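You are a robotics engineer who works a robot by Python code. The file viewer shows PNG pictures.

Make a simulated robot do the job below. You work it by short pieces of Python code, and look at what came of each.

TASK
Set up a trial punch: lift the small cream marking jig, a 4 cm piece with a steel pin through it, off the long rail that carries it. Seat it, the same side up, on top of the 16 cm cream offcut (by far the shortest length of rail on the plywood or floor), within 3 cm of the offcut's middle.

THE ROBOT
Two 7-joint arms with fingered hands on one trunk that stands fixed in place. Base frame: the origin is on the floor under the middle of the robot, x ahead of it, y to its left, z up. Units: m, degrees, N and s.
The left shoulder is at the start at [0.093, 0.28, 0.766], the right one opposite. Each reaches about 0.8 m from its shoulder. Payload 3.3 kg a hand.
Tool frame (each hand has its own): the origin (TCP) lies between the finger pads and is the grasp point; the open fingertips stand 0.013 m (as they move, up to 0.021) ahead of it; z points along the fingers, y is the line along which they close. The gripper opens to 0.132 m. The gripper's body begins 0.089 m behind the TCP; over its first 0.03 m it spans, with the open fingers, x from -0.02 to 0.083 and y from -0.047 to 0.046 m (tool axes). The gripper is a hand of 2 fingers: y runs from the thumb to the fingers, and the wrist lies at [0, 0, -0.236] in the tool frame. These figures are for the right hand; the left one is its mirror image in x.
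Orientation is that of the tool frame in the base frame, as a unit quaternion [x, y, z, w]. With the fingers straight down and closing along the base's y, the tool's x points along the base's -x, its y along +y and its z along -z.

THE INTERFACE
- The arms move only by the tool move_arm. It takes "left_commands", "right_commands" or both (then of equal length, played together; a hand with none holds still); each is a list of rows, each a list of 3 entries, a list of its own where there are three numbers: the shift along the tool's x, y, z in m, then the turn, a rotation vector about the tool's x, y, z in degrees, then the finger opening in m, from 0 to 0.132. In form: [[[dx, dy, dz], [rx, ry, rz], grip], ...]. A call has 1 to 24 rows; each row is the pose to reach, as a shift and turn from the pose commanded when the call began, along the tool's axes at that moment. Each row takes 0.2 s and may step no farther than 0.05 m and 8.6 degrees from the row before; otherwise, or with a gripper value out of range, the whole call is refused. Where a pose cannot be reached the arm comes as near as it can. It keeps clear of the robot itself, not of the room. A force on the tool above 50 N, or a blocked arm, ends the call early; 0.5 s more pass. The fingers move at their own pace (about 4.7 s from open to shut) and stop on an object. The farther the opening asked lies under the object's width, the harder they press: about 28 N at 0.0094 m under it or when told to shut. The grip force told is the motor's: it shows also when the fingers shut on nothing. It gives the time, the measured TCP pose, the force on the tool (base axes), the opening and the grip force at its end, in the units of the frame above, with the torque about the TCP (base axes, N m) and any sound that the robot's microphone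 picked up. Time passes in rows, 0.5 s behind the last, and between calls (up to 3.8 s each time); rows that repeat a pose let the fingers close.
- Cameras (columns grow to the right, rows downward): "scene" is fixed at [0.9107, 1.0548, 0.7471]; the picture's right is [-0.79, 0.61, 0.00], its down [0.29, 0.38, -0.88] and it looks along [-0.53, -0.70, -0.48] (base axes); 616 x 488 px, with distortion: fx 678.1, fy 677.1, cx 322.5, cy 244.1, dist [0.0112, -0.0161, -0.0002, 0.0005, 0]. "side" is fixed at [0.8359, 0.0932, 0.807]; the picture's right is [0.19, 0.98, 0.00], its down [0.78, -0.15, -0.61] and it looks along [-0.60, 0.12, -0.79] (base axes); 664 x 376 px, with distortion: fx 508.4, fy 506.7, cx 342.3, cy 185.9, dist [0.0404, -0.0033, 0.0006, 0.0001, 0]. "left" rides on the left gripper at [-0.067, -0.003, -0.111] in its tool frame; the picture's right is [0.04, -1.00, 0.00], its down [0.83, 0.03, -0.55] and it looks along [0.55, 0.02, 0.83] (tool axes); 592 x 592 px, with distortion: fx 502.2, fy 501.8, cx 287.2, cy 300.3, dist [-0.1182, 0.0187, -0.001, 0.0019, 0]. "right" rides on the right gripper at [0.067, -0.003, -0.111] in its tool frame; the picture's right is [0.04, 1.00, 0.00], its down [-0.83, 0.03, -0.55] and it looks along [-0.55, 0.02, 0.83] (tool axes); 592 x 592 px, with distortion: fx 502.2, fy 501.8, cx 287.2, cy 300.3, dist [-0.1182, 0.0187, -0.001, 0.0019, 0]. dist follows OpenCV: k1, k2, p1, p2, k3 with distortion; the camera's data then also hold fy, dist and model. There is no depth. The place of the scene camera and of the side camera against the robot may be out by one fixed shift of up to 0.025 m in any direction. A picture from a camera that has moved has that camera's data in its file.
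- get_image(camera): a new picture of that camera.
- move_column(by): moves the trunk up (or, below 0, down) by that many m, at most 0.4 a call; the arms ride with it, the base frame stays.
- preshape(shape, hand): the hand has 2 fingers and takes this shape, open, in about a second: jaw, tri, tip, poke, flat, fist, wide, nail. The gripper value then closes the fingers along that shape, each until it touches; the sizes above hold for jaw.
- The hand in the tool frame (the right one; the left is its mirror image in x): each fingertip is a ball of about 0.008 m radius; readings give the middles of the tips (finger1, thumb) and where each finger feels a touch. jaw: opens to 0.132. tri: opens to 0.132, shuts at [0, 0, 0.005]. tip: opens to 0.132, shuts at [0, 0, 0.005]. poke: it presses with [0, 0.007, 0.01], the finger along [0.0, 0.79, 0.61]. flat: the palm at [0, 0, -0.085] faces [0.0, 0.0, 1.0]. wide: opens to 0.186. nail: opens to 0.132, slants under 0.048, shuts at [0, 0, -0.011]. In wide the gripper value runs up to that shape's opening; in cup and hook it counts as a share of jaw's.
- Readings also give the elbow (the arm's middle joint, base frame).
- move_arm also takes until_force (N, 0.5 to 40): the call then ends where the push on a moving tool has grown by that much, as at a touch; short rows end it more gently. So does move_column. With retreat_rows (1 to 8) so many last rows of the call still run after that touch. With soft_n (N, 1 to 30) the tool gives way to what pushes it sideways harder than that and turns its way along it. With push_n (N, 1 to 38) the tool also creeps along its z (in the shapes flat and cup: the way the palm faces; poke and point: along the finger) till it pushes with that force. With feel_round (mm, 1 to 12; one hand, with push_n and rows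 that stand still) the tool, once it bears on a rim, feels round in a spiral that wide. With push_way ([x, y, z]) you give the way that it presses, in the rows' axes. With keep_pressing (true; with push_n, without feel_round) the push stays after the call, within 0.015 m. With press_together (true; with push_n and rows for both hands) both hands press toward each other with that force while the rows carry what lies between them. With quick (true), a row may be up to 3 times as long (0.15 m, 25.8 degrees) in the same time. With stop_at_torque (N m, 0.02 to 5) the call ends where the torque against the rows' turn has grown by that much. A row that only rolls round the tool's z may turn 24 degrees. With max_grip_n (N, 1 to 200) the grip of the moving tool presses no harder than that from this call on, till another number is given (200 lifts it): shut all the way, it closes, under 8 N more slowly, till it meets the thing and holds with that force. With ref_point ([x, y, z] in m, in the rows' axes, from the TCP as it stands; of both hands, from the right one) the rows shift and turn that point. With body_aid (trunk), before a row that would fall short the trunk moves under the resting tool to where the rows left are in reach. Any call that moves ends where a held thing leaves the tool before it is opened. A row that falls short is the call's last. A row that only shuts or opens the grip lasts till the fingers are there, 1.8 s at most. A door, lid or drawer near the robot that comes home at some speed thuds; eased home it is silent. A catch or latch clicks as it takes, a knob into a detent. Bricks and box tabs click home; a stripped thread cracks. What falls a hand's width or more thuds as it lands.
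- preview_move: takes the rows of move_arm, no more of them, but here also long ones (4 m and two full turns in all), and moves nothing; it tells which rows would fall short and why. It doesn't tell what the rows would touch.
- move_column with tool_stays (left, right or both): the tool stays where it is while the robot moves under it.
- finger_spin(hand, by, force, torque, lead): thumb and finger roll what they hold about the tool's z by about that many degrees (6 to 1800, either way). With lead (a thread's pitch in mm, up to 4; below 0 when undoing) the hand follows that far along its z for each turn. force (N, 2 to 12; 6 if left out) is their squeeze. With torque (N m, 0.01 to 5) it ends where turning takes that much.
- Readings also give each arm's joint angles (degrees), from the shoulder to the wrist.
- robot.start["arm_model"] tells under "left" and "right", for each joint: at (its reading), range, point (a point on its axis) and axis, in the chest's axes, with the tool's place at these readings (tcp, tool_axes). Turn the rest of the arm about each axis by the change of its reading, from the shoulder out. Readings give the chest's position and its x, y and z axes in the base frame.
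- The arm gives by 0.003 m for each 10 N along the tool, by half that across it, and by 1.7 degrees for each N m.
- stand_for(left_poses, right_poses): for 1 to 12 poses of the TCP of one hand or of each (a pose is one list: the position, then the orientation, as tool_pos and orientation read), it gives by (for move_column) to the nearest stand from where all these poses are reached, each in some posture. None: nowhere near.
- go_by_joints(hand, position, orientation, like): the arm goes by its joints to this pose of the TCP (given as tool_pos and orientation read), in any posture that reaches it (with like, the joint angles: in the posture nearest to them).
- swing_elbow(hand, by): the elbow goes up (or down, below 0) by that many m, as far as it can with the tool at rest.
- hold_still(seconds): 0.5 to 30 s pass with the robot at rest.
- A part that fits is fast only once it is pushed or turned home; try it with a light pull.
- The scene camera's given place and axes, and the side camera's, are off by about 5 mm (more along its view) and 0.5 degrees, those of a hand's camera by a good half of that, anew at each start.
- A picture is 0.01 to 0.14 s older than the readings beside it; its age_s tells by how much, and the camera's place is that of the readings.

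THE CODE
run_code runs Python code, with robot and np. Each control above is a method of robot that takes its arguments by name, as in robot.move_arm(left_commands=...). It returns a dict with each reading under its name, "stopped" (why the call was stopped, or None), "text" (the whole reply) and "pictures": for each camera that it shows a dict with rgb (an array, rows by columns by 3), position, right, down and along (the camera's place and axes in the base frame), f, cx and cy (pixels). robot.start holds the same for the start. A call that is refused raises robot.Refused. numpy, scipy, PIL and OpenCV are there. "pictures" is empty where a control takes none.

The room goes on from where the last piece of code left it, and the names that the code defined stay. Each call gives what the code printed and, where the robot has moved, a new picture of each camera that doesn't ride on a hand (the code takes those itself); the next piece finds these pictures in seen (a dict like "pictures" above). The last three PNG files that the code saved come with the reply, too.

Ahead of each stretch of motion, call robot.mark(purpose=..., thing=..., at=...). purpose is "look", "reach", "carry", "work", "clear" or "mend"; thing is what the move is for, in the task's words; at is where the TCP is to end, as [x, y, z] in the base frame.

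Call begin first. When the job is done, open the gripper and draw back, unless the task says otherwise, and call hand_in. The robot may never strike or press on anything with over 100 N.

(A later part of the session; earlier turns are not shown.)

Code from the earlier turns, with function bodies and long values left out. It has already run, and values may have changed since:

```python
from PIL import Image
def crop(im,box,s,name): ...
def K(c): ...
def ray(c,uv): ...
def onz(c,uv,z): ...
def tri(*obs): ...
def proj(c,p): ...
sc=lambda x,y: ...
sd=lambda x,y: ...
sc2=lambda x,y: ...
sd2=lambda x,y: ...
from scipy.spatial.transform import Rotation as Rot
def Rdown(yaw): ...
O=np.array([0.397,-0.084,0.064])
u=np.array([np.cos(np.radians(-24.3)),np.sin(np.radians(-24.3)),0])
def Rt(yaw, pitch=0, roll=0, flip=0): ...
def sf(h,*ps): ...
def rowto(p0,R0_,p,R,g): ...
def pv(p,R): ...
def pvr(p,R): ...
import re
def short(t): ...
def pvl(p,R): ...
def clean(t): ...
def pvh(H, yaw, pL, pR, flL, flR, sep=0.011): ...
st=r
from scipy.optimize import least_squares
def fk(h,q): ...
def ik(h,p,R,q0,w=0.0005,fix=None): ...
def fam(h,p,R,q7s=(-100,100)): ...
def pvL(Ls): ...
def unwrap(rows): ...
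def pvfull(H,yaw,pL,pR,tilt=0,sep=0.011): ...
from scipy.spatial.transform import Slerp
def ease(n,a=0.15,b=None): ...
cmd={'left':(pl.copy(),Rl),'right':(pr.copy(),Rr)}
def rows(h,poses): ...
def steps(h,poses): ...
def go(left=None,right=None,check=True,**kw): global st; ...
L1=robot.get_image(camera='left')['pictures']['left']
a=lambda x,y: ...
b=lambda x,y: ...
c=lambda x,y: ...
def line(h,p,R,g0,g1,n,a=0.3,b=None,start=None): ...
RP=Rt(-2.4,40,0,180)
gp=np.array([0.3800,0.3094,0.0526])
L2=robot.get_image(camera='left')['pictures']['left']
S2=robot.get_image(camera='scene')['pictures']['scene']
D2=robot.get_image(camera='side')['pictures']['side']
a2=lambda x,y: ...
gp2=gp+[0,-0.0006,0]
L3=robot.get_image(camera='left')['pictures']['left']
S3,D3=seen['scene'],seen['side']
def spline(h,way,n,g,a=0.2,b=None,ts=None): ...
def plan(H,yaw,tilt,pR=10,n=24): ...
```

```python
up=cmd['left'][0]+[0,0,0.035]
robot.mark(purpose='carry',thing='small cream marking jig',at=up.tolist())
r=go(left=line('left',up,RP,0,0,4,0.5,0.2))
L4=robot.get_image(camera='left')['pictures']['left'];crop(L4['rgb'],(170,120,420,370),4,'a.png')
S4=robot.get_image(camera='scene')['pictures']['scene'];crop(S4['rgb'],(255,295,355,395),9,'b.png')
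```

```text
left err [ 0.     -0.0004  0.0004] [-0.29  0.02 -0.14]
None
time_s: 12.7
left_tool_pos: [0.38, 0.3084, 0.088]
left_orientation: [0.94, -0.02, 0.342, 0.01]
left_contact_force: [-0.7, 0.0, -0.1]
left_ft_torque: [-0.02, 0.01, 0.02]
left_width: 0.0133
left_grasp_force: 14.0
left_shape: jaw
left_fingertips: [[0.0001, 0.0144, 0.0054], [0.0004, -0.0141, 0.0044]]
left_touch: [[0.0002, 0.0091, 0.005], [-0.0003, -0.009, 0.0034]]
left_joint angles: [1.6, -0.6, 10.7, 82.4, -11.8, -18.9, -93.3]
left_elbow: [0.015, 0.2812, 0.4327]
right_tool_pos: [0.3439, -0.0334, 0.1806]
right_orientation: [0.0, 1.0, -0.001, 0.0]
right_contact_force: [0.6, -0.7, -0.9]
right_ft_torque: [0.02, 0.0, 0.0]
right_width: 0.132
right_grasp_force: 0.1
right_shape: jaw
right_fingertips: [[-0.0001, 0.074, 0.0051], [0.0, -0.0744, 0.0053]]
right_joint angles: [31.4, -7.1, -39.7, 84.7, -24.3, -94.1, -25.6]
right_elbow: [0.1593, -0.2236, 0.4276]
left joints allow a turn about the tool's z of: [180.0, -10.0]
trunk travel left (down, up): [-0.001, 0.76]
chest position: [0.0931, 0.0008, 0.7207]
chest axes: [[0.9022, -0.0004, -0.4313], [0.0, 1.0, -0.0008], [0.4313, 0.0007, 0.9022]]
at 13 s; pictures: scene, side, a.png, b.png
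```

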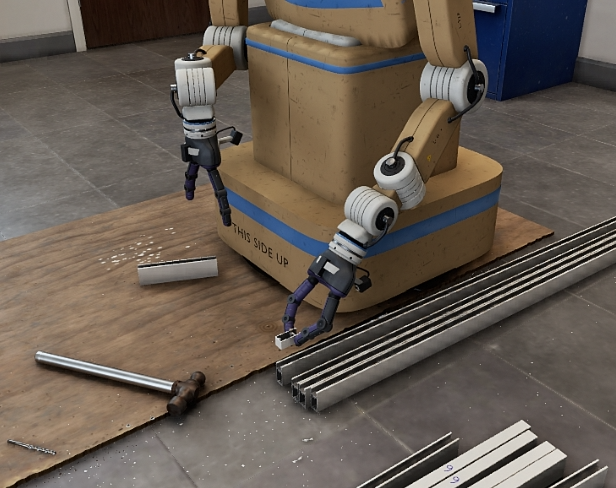

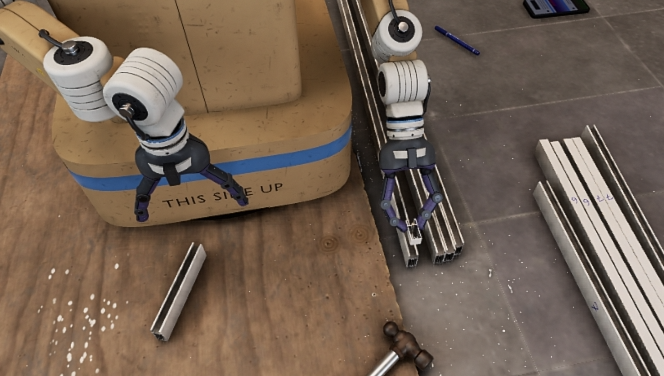

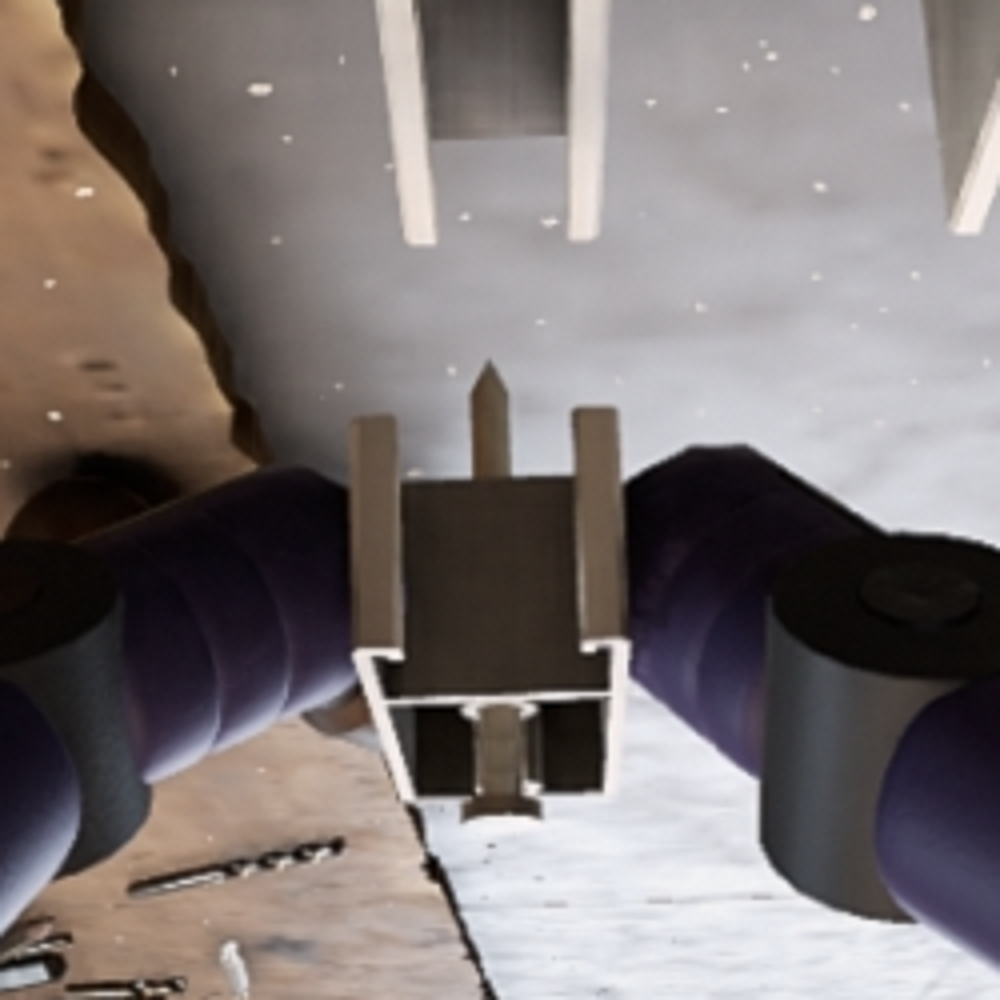

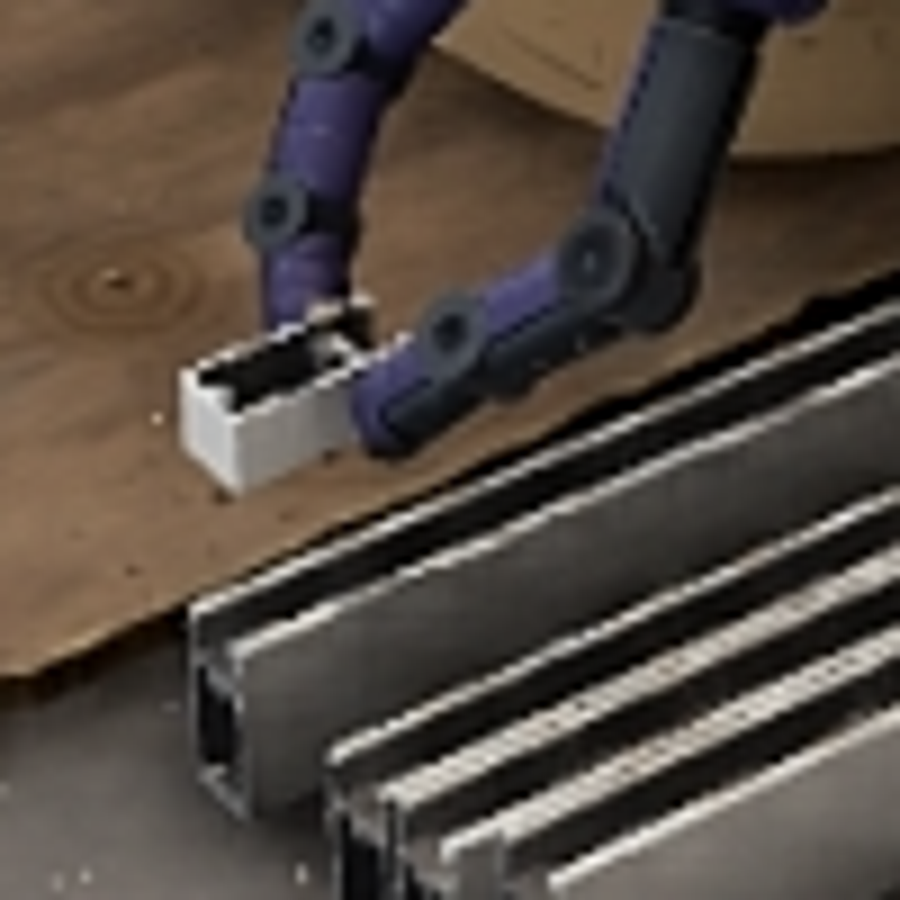

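```python
H=np.array([0.46,0.02,0.18]);yaw=-95
ax=Rt(yaw).apply([-1,0,0]);RL=Rt(yaw,40,0,180);RR=Rt(yaw+180,10)
A=H-0.011*ax-RL.apply([0,0,0.005]);B=H+0.011*ax-RR.apply([0,0,0.005])
preR=B-RR.apply([0,0,0.028])+0.022*ax
p0=cmd['left'][0]
Ls=spline('left',[((p0+A)/2+[0.02,0,0.02],Rt((yaw-2.4)/2,40,0,180)),(A,RL)],18,0.0,0.2,0.25,[0,0.5,1])
Rs=line('right',preR,RR,0.132,0.038,18,0.2,0.25)
print(ax,A,B,preR,steps('left',Ls),steps('right',Rs))
robot.mark(purpose='carry',thing='small cream marking jig',at=A.tolist())
r=go(left=Ls,right=Rs)
def pics(): return {k:robot.get_image(camera=k)['pictures'][k] for k in ('left','right','side','scene')}
Q5=pics()
Image.fromarray(Q5['left']['rgb']).save('a.png');Image.fromarray(Q5['right']['rgb']).save('b.png')
crop(Q5['side']['rgb'],(170,190,320,320),7,'c.png')
```

```text
[-0.08715574 -0.9961947   0.        ] [0.46123883 0.03415985 0.18383022] [0.45896561 0.00817692 0.18492404] [ 0.45662442 -0.01858301  0.21249866] (np.float64(0.02439699531394646), np.float64(6.614285714285724)) (np.float64(0.008371112742855446), np.float64(6.106057351915896))
left err [-0.0167  0.1229 -0.0225] [ 0.14  0.17 41.17]
right err [-0.0486 -0.0062 -0.0137] [ -3.3    3.62 -37.73]
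stopped in row 10 (left hand): the held thing left the tool; the commanded pose is now the measured one
time_s: 15.0
left_tool_pos: [0.4445, 0.1571, 0.1613]
left_orientation: [0.838, -0.425, 0.303, 0.155]
left_contact_force: [-0.2, -0.3, 0.5]
left_ft_torque: [-0.01, -0.01, 0.0]
left_width: 0.0
left_grasp_force: 6.8
left_shape: jaw
left_fingertips: [[-0.0001, 0.0072, 0.0065], [-0.0003, -0.0066, 0.0058]]
left_joint angles: [22.5, 10.7, -2.9, 82.8, -49.8, -35.1, -92.2]
left_elbow: [0.1216, 0.3331, 0.4246]
right_tool_pos: [0.408, -0.0248, 0.1988]
right_orientation: [-0.399, 0.916, 0.035, 0.038]
right_contact_force: [0.5, -0.3, 0.8]
right_ft_torque: [-0.02, 0.04, -0.01]
right_width: 0.0786
right_grasp_force: 0.1
right_shape: jaw
right_fingertips: [[0.0001, 0.0444, 0.0053], [0.0004, -0.0492, 0.0052]]
right_joint angles: [40.2, -10.7, -27.3, 75.8, -48.0, -88.5, -60.0]
right_elbow: [0.204, -0.2126, 0.4433]
left joints allow a turn about the tool's z of: [160.0, -90.0]
right joints allow a turn about the tool's z of: [40.0, -220.0]
trunk travel left (down, up): [-0.001, 0.76]
chest position: [0.0935, 0.0008, 0.721]
chest axes: [[0.9021, -0.0003, -0.4315], [-0.0001, 1.0, -0.0009], [0.4315, 0.0008, 0.9021]]
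heard: thud
stopped in row 10 (left hand): the held thing left the tool; the commanded pose is now the measured one
at 15 s; pictures: scene, side, a.png, b.png, c.png
```

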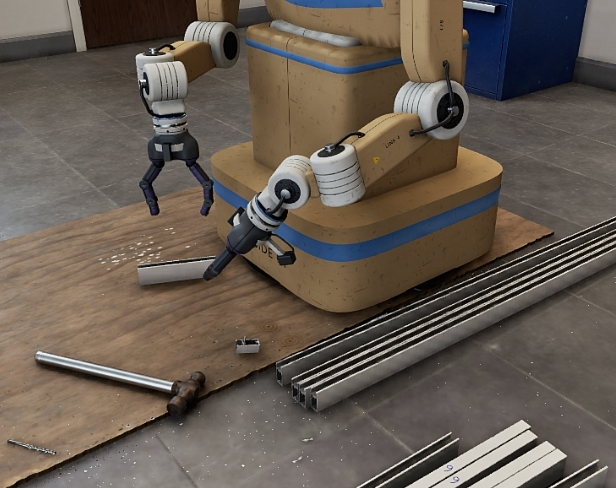

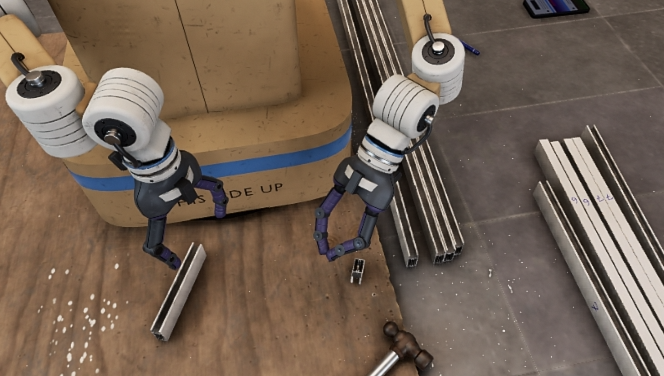

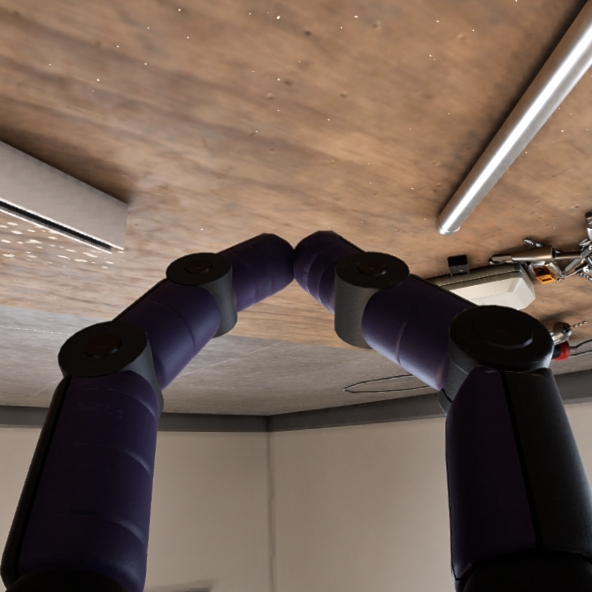

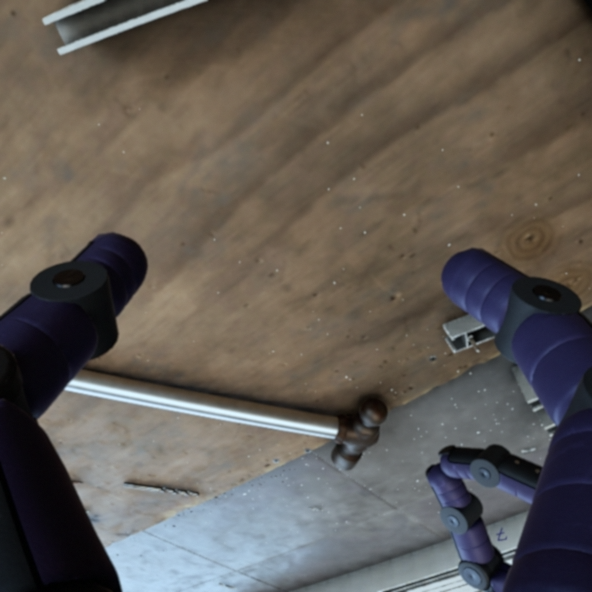

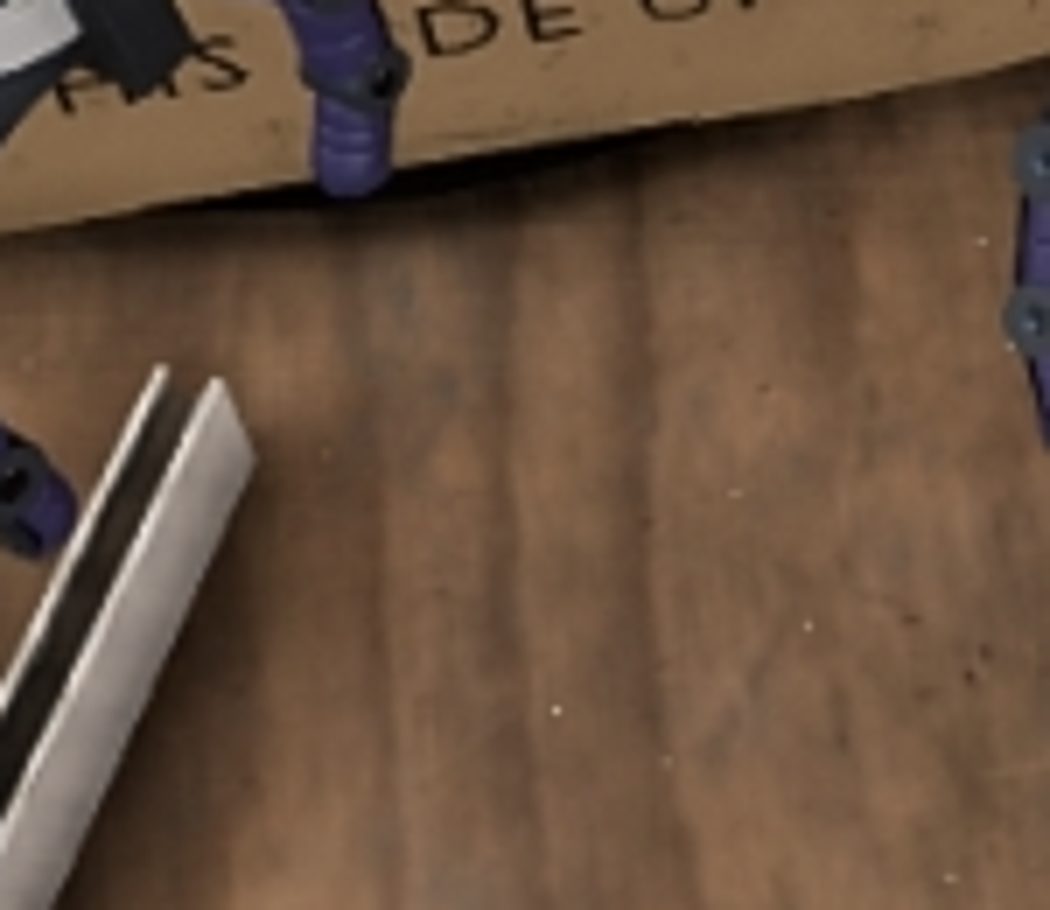

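```python
def avg(cam,n=6):
    ps=[robot.get_image(camera=cam)['pictures'][cam] for _ in range(n)]
    q=dict(ps[0]);q['rgb']=np.mean([p['rgb'] for p in ps],0).round().astype(np.uint8);return q
S5,D5,R5=avg('scene'),avg('side'),avg('right',3)
crop(S5['rgb'],(225,325,273,365),20,'a.png')
crop(D5['rgb'],(335,248,383,296),20,'b.png')
crop(R5['rgb'],(430,295,510,365),12,'c.png')
```

```text
at 15 s; pictures: a.png, b.png, c.png
```

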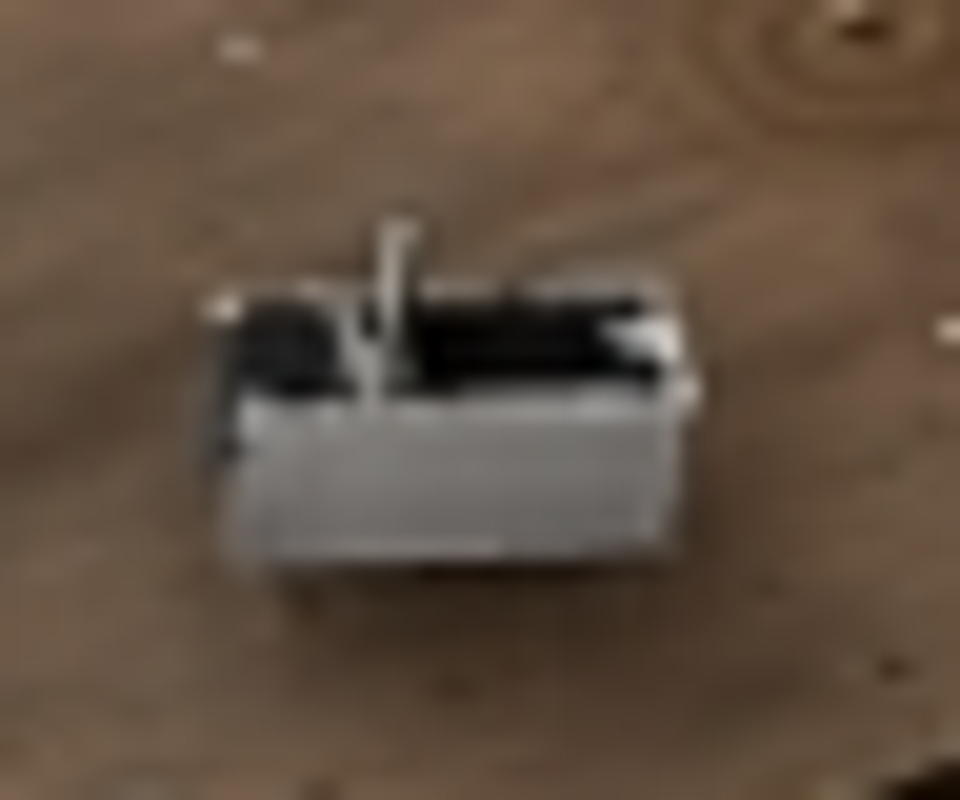

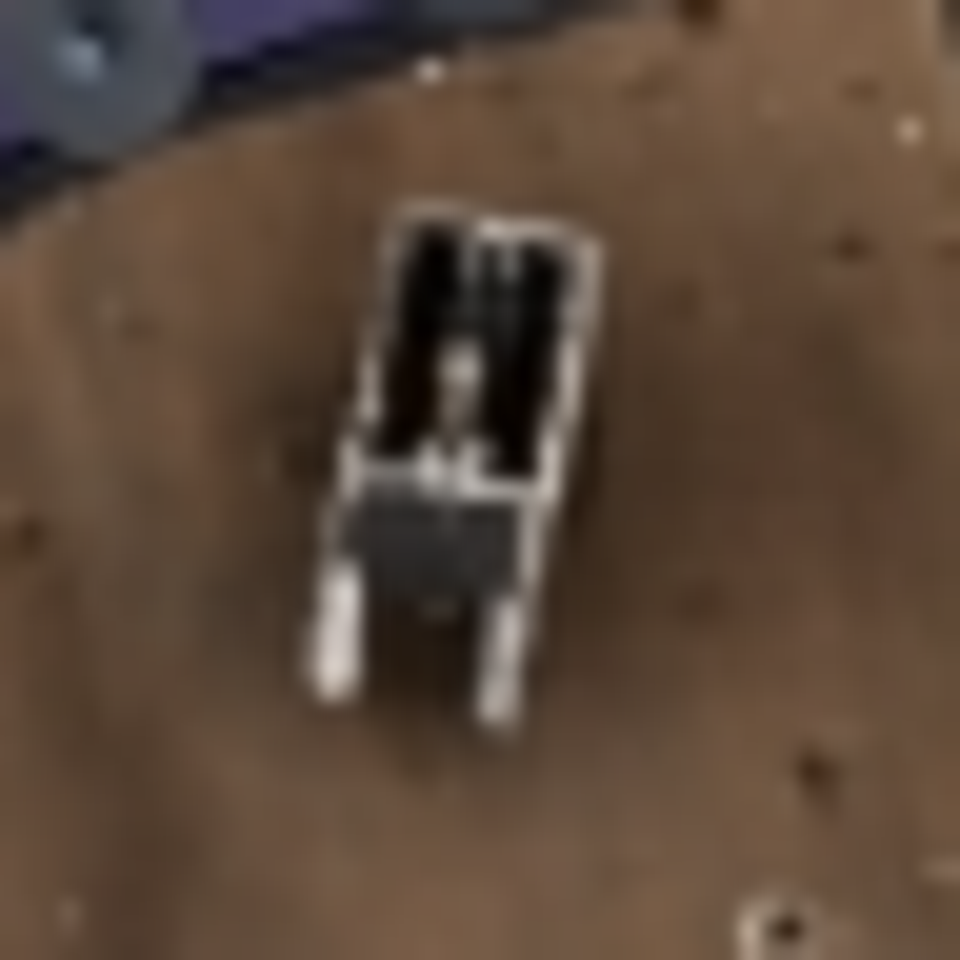

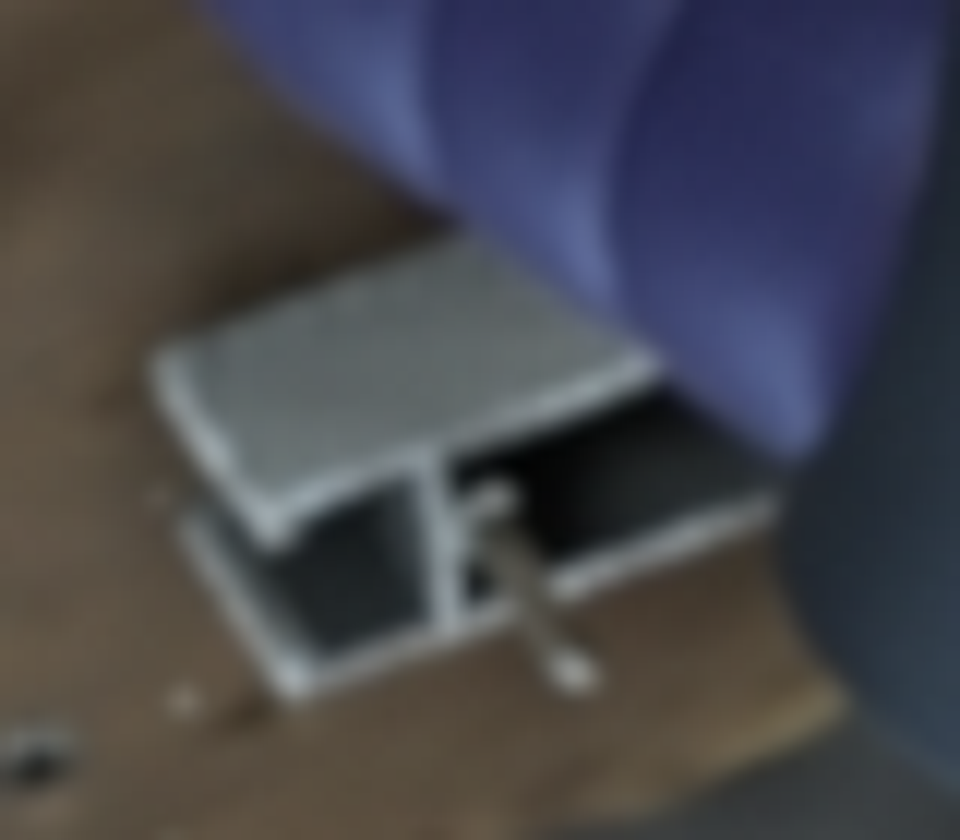

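```python
s5=lambda x,y:(225+x/20-.5,325+y/20-.5); d5=lambda x,y:(335+x/20-.5,248+y/20-.5); r5=lambda x,y:(430+x/12-.5,295+y/12-.5)
for n,v1,v2 in [('closed up -y',(660,275),(398,208)),('closed up +y',(692,392),(600,238)),('open up -y',(218,300),(318,570)),('open up +y',(240,405),(530,605)),('open low +y',(228,560),(515,728)),('pin tip',(400,215),(462,345))]:
    print(n,tri((S5,s5(*v1)),(D5,d5(*v2))))
# jig frame: origin at body centre, X to the closed end, Z to the pin head
hl,hw,hh=0.020,0.0086,0.008
def fit(obs,p0,R0_,extra=None):
    def f(x):
        R_=Rot.from_rotvec(x[3:6])*R0_
        e=[(proj(c,x[:3]+R_.apply(m))[0]-np.array(uv)) for c,m,uv in obs]
        return np.concatenate(e)
    s=least_squares(f,np.r_[p0,0,0,0],x_scale=[.001]*3+[.02]*3)
    return s.x[:3],Rot.from_rotvec(s.x[3:6])*R0_,s.fun.round(1)
pin=(-0.006,0,-0.018)
obs=[(S5,(hl,-hw,-hh),s5(660,275)),(S5,(hl,hw,-hh),s5(692,392)),(S5,(-hl,-hw,-hh),s5(218,300)),(S5,(-hl,hw,-hh),s5(240,405)),(S5,(-hl,hw,hh),s5(228,560)),(S5,(hl,hw,hh),s5(668,550)),(S5,pin,s5(400,210)),
     (D5,(hl,-hw,-hh),d5(398,208)),(D5,(hl,hw,-hh),d5(600,238)),(D5,(-hl,-hw,-hh),d5(318,570)),(D5,(-hl,hw,-hh),d5(530,605)),(D5,(-hl,hw,hh),d5(515,728)),(D5,(-hl,-hw,hh),d5(310,697)),(D5,pin,d5(462,345))]
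pj,Rj,res=fit(obs,[0.43,0.2,0.02],Rot.from_euler('z',-25,degrees=True)*Rot.from_euler('y',165,degrees=True))
print(pj,Rj.as_matrix().T.round(3),res)
robot.mark(purpose='mend',thing='small cream marking jig',at=list(st['left_tool_pos']))
r=robot.hold_still(seconds=0.5);print(r['left_width'],r['left_grasp_force'],r['left_fingertips'],r['right_width'],r['left_tool_pos'],r['right_tool_pos'],r['time_s']);st=r
```

```text
closed up -y (array([0.4045, 0.1989, 0.0194]), [0.0012, 0.0012])
closed up +y (array([0.4115, 0.2156, 0.0198]), [0.0008, 0.0008])
open up -y (array([0.4409, 0.1842, 0.0247]), [0.0007, 0.0007])
open up +y (array([0.4485, 0.201 , 0.0267]), [0.0007, 0.0007])
open low +y (array([0.4506, 0.1997, 0.0095]), [0.0013, 0.0013])
pin tip (array([0.4297, 0.1989, 0.0379]), [0.0002, 0.0002])
[0.42776786 0.19953585 0.01504854] [[-0.914  0.365 -0.175]
 [ 0.365  0.93   0.032]
 [ 0.174 -0.035 -0.984]] [-0.6  0.6 -0.3  0.1 -0.6 -0.2 -0.1 -0.1 -0.5 -0.2 -0.2 -0.2 -0.4  2.
  0.1 -0.4 -0.3 -0.5  0.2 -0.6 -0.4 -0.8  0.1 -1.2  0.5 -1.1 -0.5  1.3]
0.0 3.0 [[0.0, 0.0064, 0.0052], [-0.0003, -0.0066, 0.0058]] 0.0799 [0.4448, 0.1573, 0.1613] [0.408, -0.0247, 0.1989] 15.6
at 16 s; pictures: scene, side
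```

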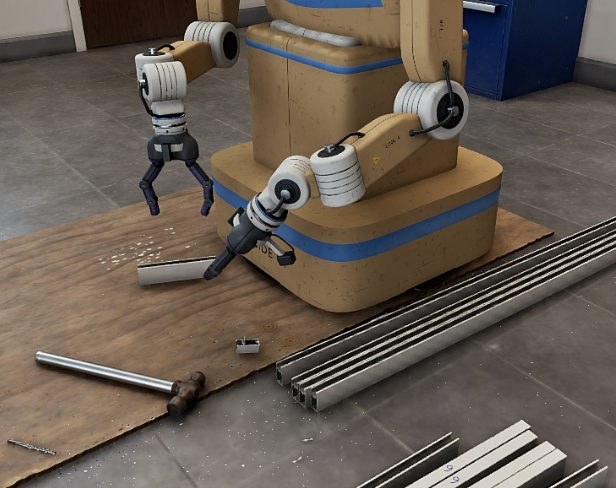

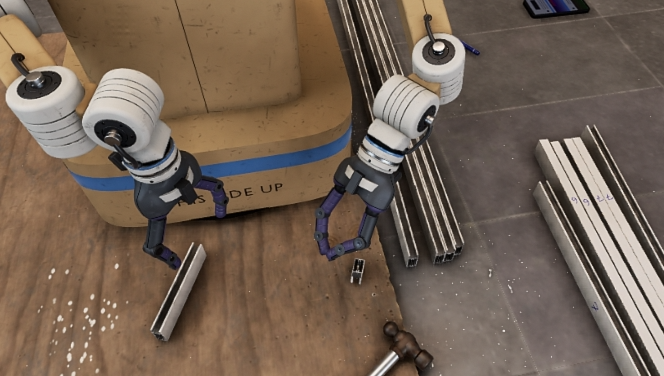

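```python
cmd['left']=(np.array(st['left_tool_pos']),Rot.from_quat(st['left_orientation']));cmd['right']=(np.array(st['right_tool_pos']),Rot.from_quat(st['right_orientation']))
Pj=np.array([0.416,0.2105,0.0228]);Rj=Rot.from_euler('z',-22,degrees=True)*Rot.from_euler('y',168,degrees=True)
print(Rj.as_matrix().T.round(3))
def tcp(ball,R): return np.array(ball)-R.apply([0,0,0.0052])
def pv2(Ls=None,Rs=None):
    a={}
    if Ls:a['left_commands']=rows('left',Ls)
    if Rs:a['right_commands']=rows('right',Rs)
    try: return clean(robot.preview_move(**a)['text'])
    except robot.Refused as e: return 'refused '+str(e)
for X in (-0.009,0.009):
    print(X,[(p,short(pv2([(tcp(Pj+Rj.apply([X,0,0]),Rt(-22,p,0,180))+[0,0,dz],Rt(-22,p,0,180),0.04) for dz in (0.05,-0.002)]))) for p in (5,10,15,20,25,30,35,40,45)])
Rjp=Rot.from_euler('z',155.7,degrees=True)
def chain(H,rho,yawH=0,tiltH=0,p=28,pR=10,XL=-0.009,XR=0.010):
    H=np.array(H);Rpk=Rt(-22,p,0,180);TL=Rj.inv()*Rpk;RO=Rt(-24.3,pR);TR=Rjp.inv()*RO
    Z=np.array([0,-1,0.]);X=np.array([-np.cos(np.radians(rho)),0,-np.sin(np.radians(rho))])
    RH=Rot.from_euler('zx',[yawH,tiltH],degrees=True)*Rot.from_matrix(np.stack([X,np.cross(Z,X),Z],1))
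    RL=RH*TL;RR=RH*TR
    g=tcp(Pj+Rj.apply([XL,0,0]),Rpk);A=tcp(H+RH.apply([XL,0,0]),RL);B=tcp(H+RH.apply([XR,0,0]),RR)
    sb=B-RR.apply([0,0,0.06]);back=A-RL.apply([0,0,0.08])
    Ls=[(g+[0,0,0.05],Rpk,0.04),(g,Rpk,0.015),(g+[0,0,0.03],Rpk,0.015),(A,RL,0.015),(A,RL,0.015),(back,RL,0.04),(back,RL,0.04),(back,RL,0.04)]
    Rs=[(sb,RR,0.04)]*4+[(B,RR,0.04),(B,RR,0.015),(O+[0,0,0.04],RO,0.015),(O-0.003*u,RO,0.015)]
    return Ls,Rs
def sh2(t):
    if 'every row' in t: return 'OK'
    return ' | '.join(re.sub(r'; (another|no clear|the last).*','',x).replace(' hand would fall short','') for x in t.split('\n'))
for H in ([0.42,0.06,0.26],[0.45,0.04,0.28],[0.42,0.0,0.26]):
  for rho in (0,30,60):
    print(H,rho,sh2(pv2(*chain(H,rho))))
```

```text
[[-0.907  0.366 -0.208]
 [ 0.375  0.927  0.   ]
 [ 0.193 -0.078 -0.978]]
-0.009 [(5, 'OK'), (10, 'OK'), (15, 'OK'), (20, 'OK'), (25, 'OK'), (30, 'OK'), (35, 'OK'), (40, 'OK'), (45, 'OK')]
0.009 [(5, 'OK'), (10, 'OK'), (15, 'OK'), (20, 'OK'), (25, 'OK'), (30, 'OK'), (35, 'OK'), (40, 'OK'), (45, 'OK')]
[0.42, 0.06, 0.26] 0 OK
[0.42, 0.06, 0.26] 30 OK
[0.42, 0.06, 0.26] 60 left: row 4, 5, 6, 7, 8 (row 4: the arm is stretched; short by 0.014 m and 5.0 degrees | right: row 1, 2, 3, 4, 5, 6 (row 1: the arm is stretched; short by 0.002 m and 5.0 degrees
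[0.45, 0.04, 0.28] 0 OK
[0.45, 0.04, 0.28] 30 OK
[0.45, 0.04, 0.28] 60 left: row 4, 5, 6, 7, 8 (row 4: the arm is stretched; short by 0.016 m and 5.0 degrees | right: row 1, 2, 3, 4, 5, 6 (row 1: the arm is stretched; short by 0.003 m and 4.0 degrees
[0.42, 0.0, 0.26] 0 OK
[0.42, 0.0, 0.26] 30 OK
[0.42, 0.0, 0.26] 60 left: row 4, 5, 6, 7, 8 (row 4: the arm is stretched; short by 0.022 m and 7.0 degrees | right: row 1, 2, 3, 4, 5, 6 (row 1: the arm is stretched; short by 0.003 m and 5.0 degrees
at 16 s; pictures: scene, side
```

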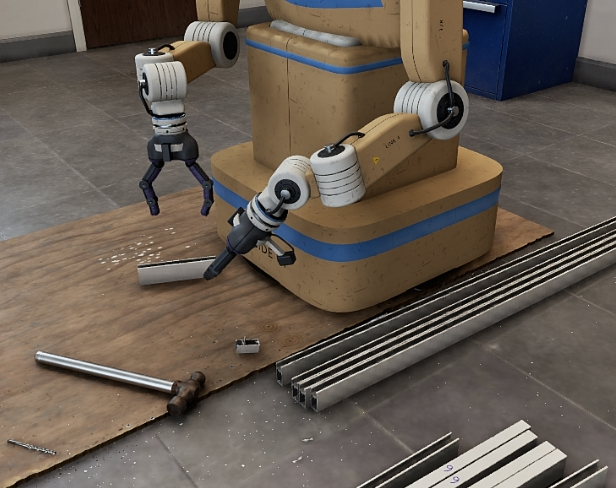

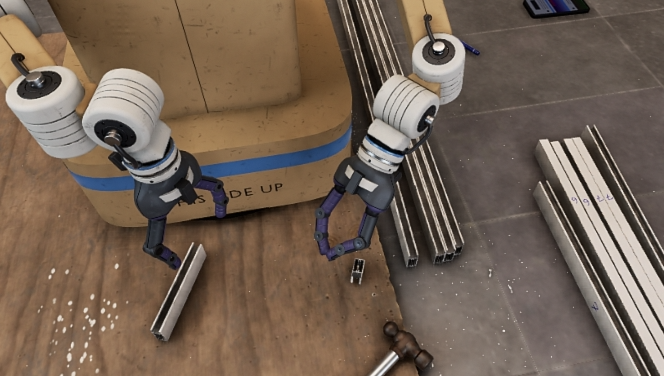

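```python
for H in ([0.40,0.08,0.22],[0.40,0.08,0.20],[0.40,0.05,0.18],[0.42,0.10,0.22]):
  for rho in (-40,-20,0):
    print(H,rho,sh2(pv2(*chain(H,rho,p=25))))
```

```text
[0.4, 0.08, 0.22] -40 OK
[0.4, 0.08, 0.22] -20 OK
[0.4, 0.08, 0.22] 0 OK
[0.4, 0.08, 0.2] -40 OK
[0.4, 0.08, 0.2] -20 OK
[0.4, 0.08, 0.2] 0 left: row 4, 5, 6, 7, 8 (row 4: the arm is stretched; short by 0.007 m and 4.0 degrees | right: row 5, 6, 7 (row 5: the arm is stretched; short by 0.06 m and 0.0 degrees
[0.4, 0.05, 0.18] -40 OK
[0.4, 0.05, 0.18] -20 left: row 4, 5, 6, 7, 8 (row 4: the arm is stretched; short by 0.016 m and 8.0 degrees | right: row 5, 6 (row 5: the arm is stretched; short by 0.05 m and 0.0 degrees
[0.4, 0.05, 0.18] 0 left: row 4, 5, 6, 7, 8 (row 4: the arm is stretched; short by 0.029 m and 14.0 degrees | right: row 1, 2, 3, 4, 5, 6, 7 (row 1: the arm is stretched; short by 0.003 m and 7.0 degrees
[0.42, 0.1, 0.22] -40 OK
[0.42, 0.1, 0.22] -20 OK
[0.42, 0.1, 0.22] 0 left: row 6, 7, 8 (row 6: the arm is stretched; short by 0.01 m and 0.0 degrees | right: row 5, 6 (row 5: the arm is stretched; short by 0.031 m and 0.0 degrees
at 16 s; pictures: scene, side
```

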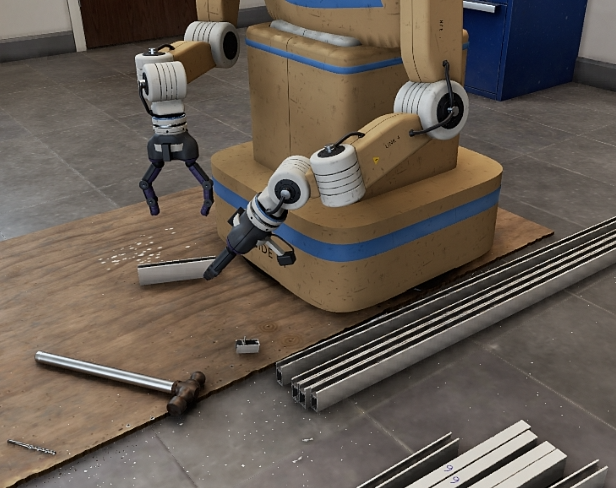

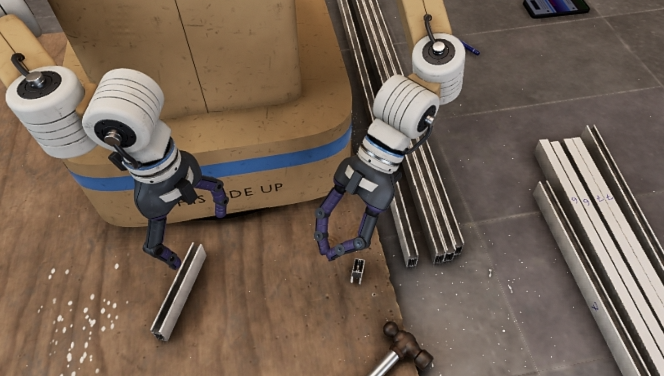

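```python
HH=[0.41,0.07,0.205];RHO=-35
cL,cR=chain(HH,RHO,p=25);print(sh2(pv2(cL,cR)))
Rpk=cL[0][1];preL=cL[1][0]-Rpk.apply([0,0,0.048])
n=18
Ls=[(p,R_,min(0.042,0.005*(i+1))) for i,(p,R_,g_) in enumerate(line('left',preL,Rpk,0,0.042,n,0.3))]
Rs=[(p,R_,max(0.040,0.08-0.004*(i+1))) for i,(p,R_,g_) in enumerate(line('right',cR[0][0],cR[0][1],0.08,0.04,n,0.2))]
print(steps('left',Ls),steps('right',Rs))
robot.mark(purpose='mend',thing='small cream marking jig',at=preL.tolist())
r=go(left=Ls,right=Rs)
L6=robot.get_image(camera='left')['pictures']['left'];Image.fromarray(L6['rgb']).save('a.png')
c0=proj(L6,Pj)[0].astype(int);bx6=(c0[0]-70,c0[1]-70,c0[0]+70,c0[1]+70);print(bx6);crop(L6['rgb'],bx6,7,'b.png')
```

```text
OK
(np.float64(0.009006773509938426), np.float64(2.7658978479679486)) (np.float64(0.0026856217364626725), np.float64(7.918699452852911))
left err [-0.0014  0.0002 -0.0012] [-0.21 -0.03 -0.02]
right err [-0.0012  0.0005 -0.0018] [ 0.05 -0.23  0.21]
None
time_s: 21.6
left_tool_pos: [0.4019, 0.2158, 0.0717]
left_orientation: [0.958, -0.186, 0.213, 0.043]
left_contact_force: [-0.2, -0.5, -0.1]
left_ft_torque: [0.01, -0.02, 0.02]
left_width: 0.0417
left_grasp_force: 0.0
left_shape: jaw
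left_fingertips: [[-0.0001, 0.0294, 0.0046], [-0.0002, -0.029, 0.0054]]
left_joint angles: [13.9, 3.0, -7.0, 77.9, -10.0, -41.1, -95.9]
left_elbow: [0.077, 0.2932, 0.4204]
right_tool_pos: [0.3913, 0.0063, 0.2154]
right_orientation: [0.268, 0.691, 0.654, -0.153]
right_contact_force: [0.0, -0.2, -0.1]
right_ft_torque: [0.02, 0.02, -0.02]
right_width: 0.0388
right_grasp_force: 0.0
right_shape: jaw
right_fingertips: [[-0.0003, 0.0278, 0.0046], [0.0001, -0.029, 0.005]]
right_joint angles: [51.6, 7.3, -55.8, 25.7, -51.0, 50.7, 16.6]
right_elbow: [0.2519, -0.297, 0.4578]
left joints allow a turn about the tool's z of: [200.0, -20.0]
right joints allow a turn about the tool's z of: [160.0, -280.0]
trunk travel left (down, up): [-0.001, 0.76]
chest position: [0.0923, 0.0006, 0.7195]
chest axes: [[0.9022, -0.0001, -0.4313], [0.0, 1.0, -0.0001], [0.4313, 0.0001, 0.9022]]
(np.int64(215), np.int64(110), np.int64(355), np.int64(250))
at 22 s; pictures: scene, side, a.png, b.png
```

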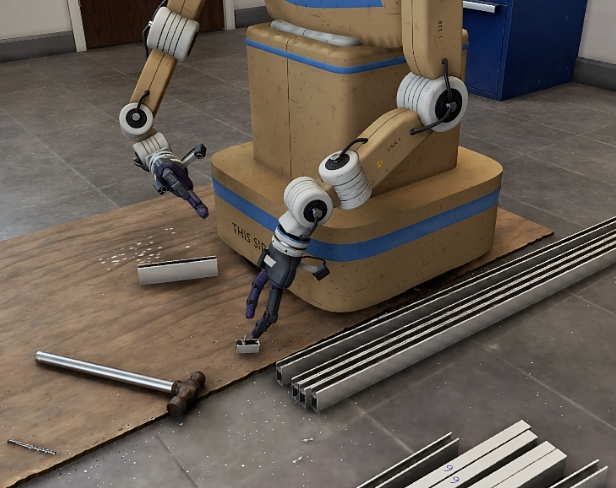

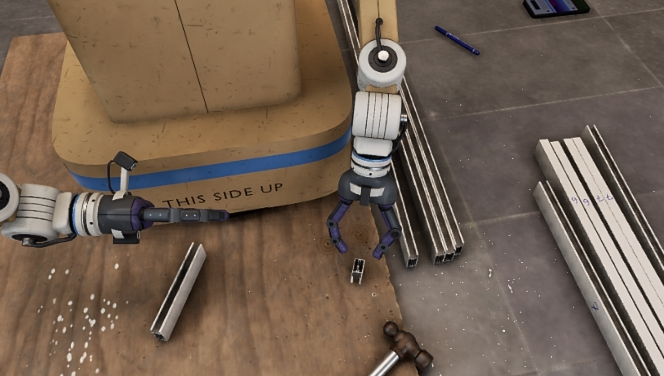

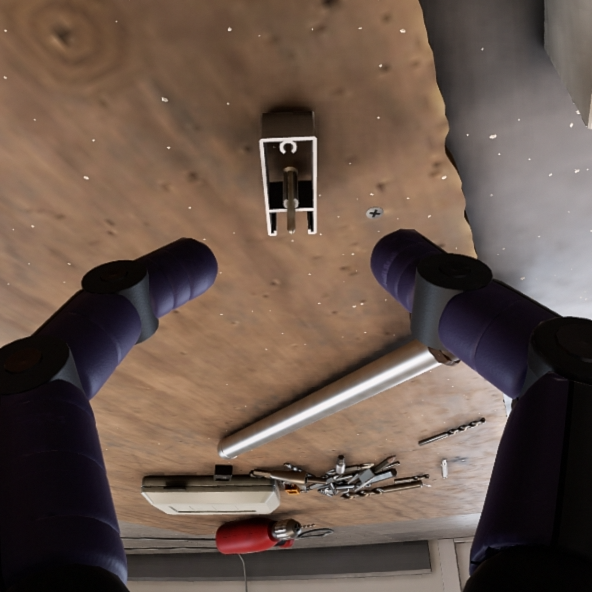

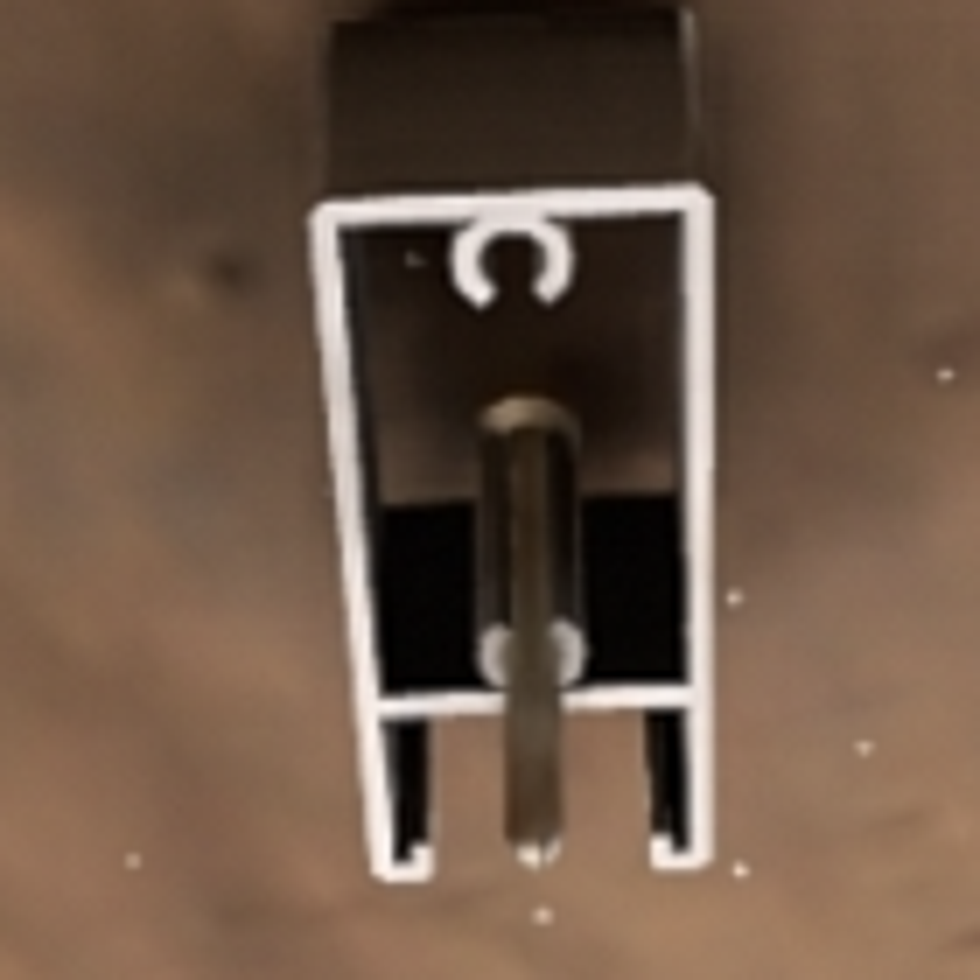

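```python
def CR(c): return np.stack([c['right'],c['down'],c['along']],1)
offL=CR(L2).T@np.array([-0.005,-0.0012,0.0035]);print(offL)
def cor(c,off):
    q=dict(c);q['position']=np.array(c['position'])+CR(c)@off;return q
hl,hw,hh=0.02015,0.00875,0.008
L6c=cor(L6,offL);e=lambda x,y:(215+x/7-.5,110+y/7-.5)
obs6=[(L6c,(hl,-hw,-hh),e(309,203)),(L6c,(hl,hw,-hh),e(713,185)),(L6c,(-hl,-hw,-hh),e(374,883)),(L6c,(-hl,hw,-hh),e(712,867)),(L6c,(hl,-hw,hh),e(328,22)),(L6c,(hl,hw,hh),e(695,6)),(L6c,(-0.0063,0,-0.018),e(537,870))]
p6,R6,res=fit(obs6,Pj,Rj);X6=R6.apply([-1,0,0]);print(p6.round(4),R6.as_matrix().T.round(3),res,np.degrees(np.arctan2(X6[1],X6[0])),np.degrees(np.arcsin(X6[2])))
S6,D6=avg('scene',3),avg('side',3)
crop(S6['rgb'],(225,290,295,365),12,'a.png');crop(D6['rgb'],(320,225,400,295),12,'b.png')
```

```text
[-0.00144757  0.00199803 -0.00570981]
[0.4122 0.2121 0.026 ] [[-0.922  0.369 -0.118]
 [ 0.37   0.929  0.007]
 [ 0.112 -0.037 -0.993]] [-0.6  2.1  0.9  2.3 -0.3  1.6  0.6  2.2 -1.6 -1.   1.2 -1.  -0.2 -6.1] -21.787313577279022 6.762446629264063
at 22 s; pictures: a.png, b.png
```

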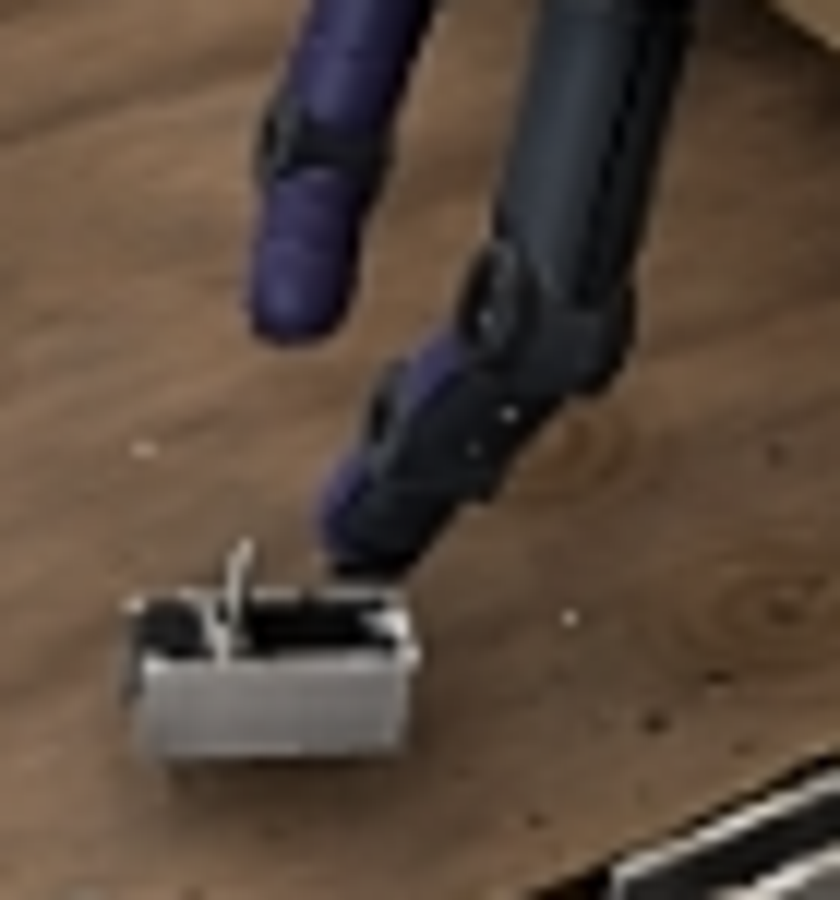

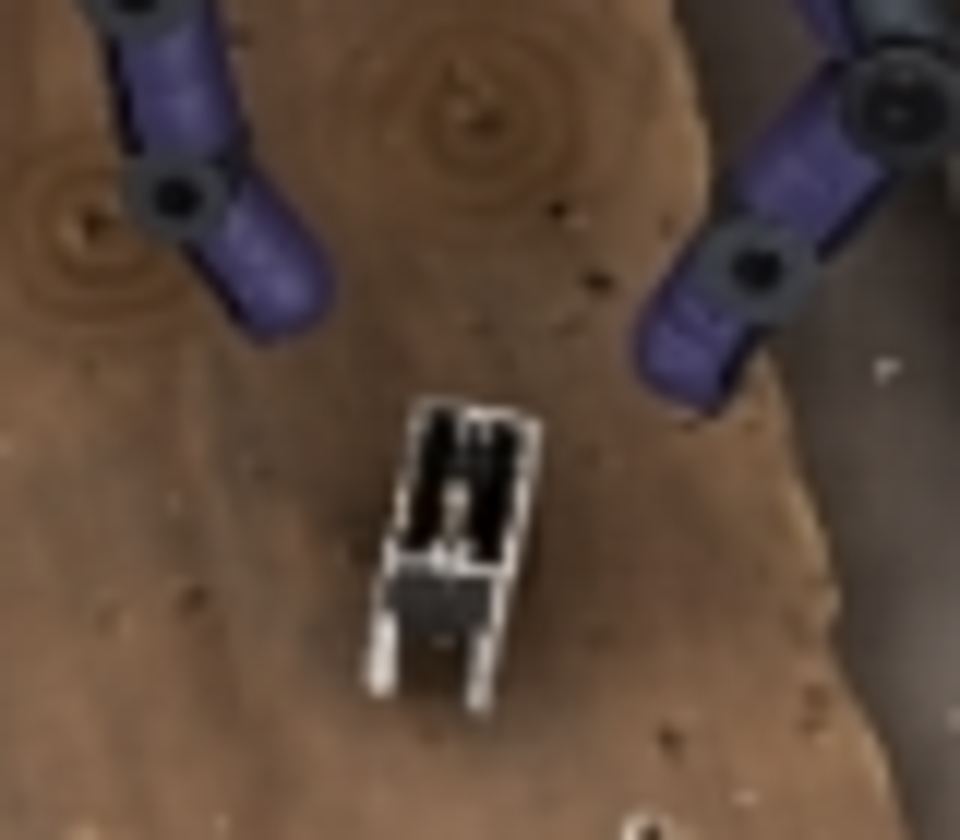

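```python
p6,R6,res=fit(obs6[:6],Pj,Rj);X6=R6.apply([-1,0,0]);print(p6.round(4),R6.as_matrix().T.round(3),res,np.degrees(np.arctan2(X6[1],X6[0])),np.degrees(np.arcsin(X6[2])))
for z in (-0.018,-0.020,-0.022,-0.024): print(z,proj(L6c,p6+R6.apply([-0.0063,0,z])),e(537,870))
for z in (0.012,0.014,0.016): print('head edge',z,proj(L6c,p6+R6.apply([-0.0063+0.003,0,z])),e(527,395))
print('socket',proj(L6c,p6+R6.apply([-0.0063,0,-hh])),e(532,655))
# on the rail, before
L1c,L2c,L4c=cor(L1,offL),cor(L2,offL),cor(L4,offL)
print('head',tri((L1c,a(487,828)),(L2c,a2(496,622))),'tip',tri((L1c,a(477,138)),(L2c,a2(484,163))))
a4=lambda x,y:(170+x/4-.5,120+y/4-.5)
end=onz(L4c,a4(503,243),0.040);print('rail end',end)
o,d=ray(L4c,a4(498,138));print('channel floor',o+d*(end[0]-o[0])/d[0])
t=np.array(st['left_tool_pos'])+Rot.from_quat(st['left_orientation']).apply(st['left_fingertips'])
b=lambda x,y:(225+x/12-.5,290+y/12-.5); c=lambda x,y:(320+x/12-.5,225+y/12-.5)
m=[tri((S6,b(300,295)),(D6,c(280,288))),tri((S6,b(372,530)),(D6,c(688,360)))]
print(m,[(t[i]-m[i][0]).round(4) for i in (0,1)])
```

```text
[0.4159 0.2105 0.0216] [[-0.917  0.366 -0.16 ]
 [ 0.37   0.929  0.006]
 [ 0.151 -0.053 -0.987]] [ 0.5 -0.1 -0.4  0.2  0.3 -0.2 -0.1  0.4 -0.4 -0.1  0.1 -0.1] -21.758202050643103 9.197606471260954
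-0.018 [[290.94197492 223.73890836]] (291.2142857142857, 233.78571428571428)
-0.02 [[290.9912942 227.7373468]] (291.2142857142857, 233.78571428571428)
-0.022 [[291.04149138 231.80243786]] (291.2142857142857, 233.78571428571428)
-0.024 [[291.09258726 235.93566708]] (291.2142857142857, 233.78571428571428)
head edge 0.012 [[289.98828286 164.07036008]] (289.7857142857143, 165.92857142857144)
head edge 0.014 [[289.95255032 160.98080763]] (289.7857142857143, 165.92857142857144)
head edge 0.016 [[289.91739793 157.9380173 ]] (289.7857142857143, 165.92857142857144)
socket [[290.70785752 204.6970144 ]] (290.5, 203.07142857142856)
head (array([0.3896, 0.3093, 0.0651]), [0.0004, 0.0004]) tip (array([0.3895, 0.3094, 0.0297]), [0.0004, 0.0004])
rail end [0.41522709 0.30826724 0.04      ]
channel floor [0.41522709 0.30808391 0.0288672 ]
[(array([0.4057, 0.1779, 0.0608]), [0.0011, 0.0011]), (array([0.4272, 0.2319, 0.0588]), [0.0008, 0.0008])] [array([-0.0131,  0.0099,  0.0068]), array([-0.0125,  0.01  ,  0.0078])]
at 22 s; pictures: none, as the robot has not moved
```

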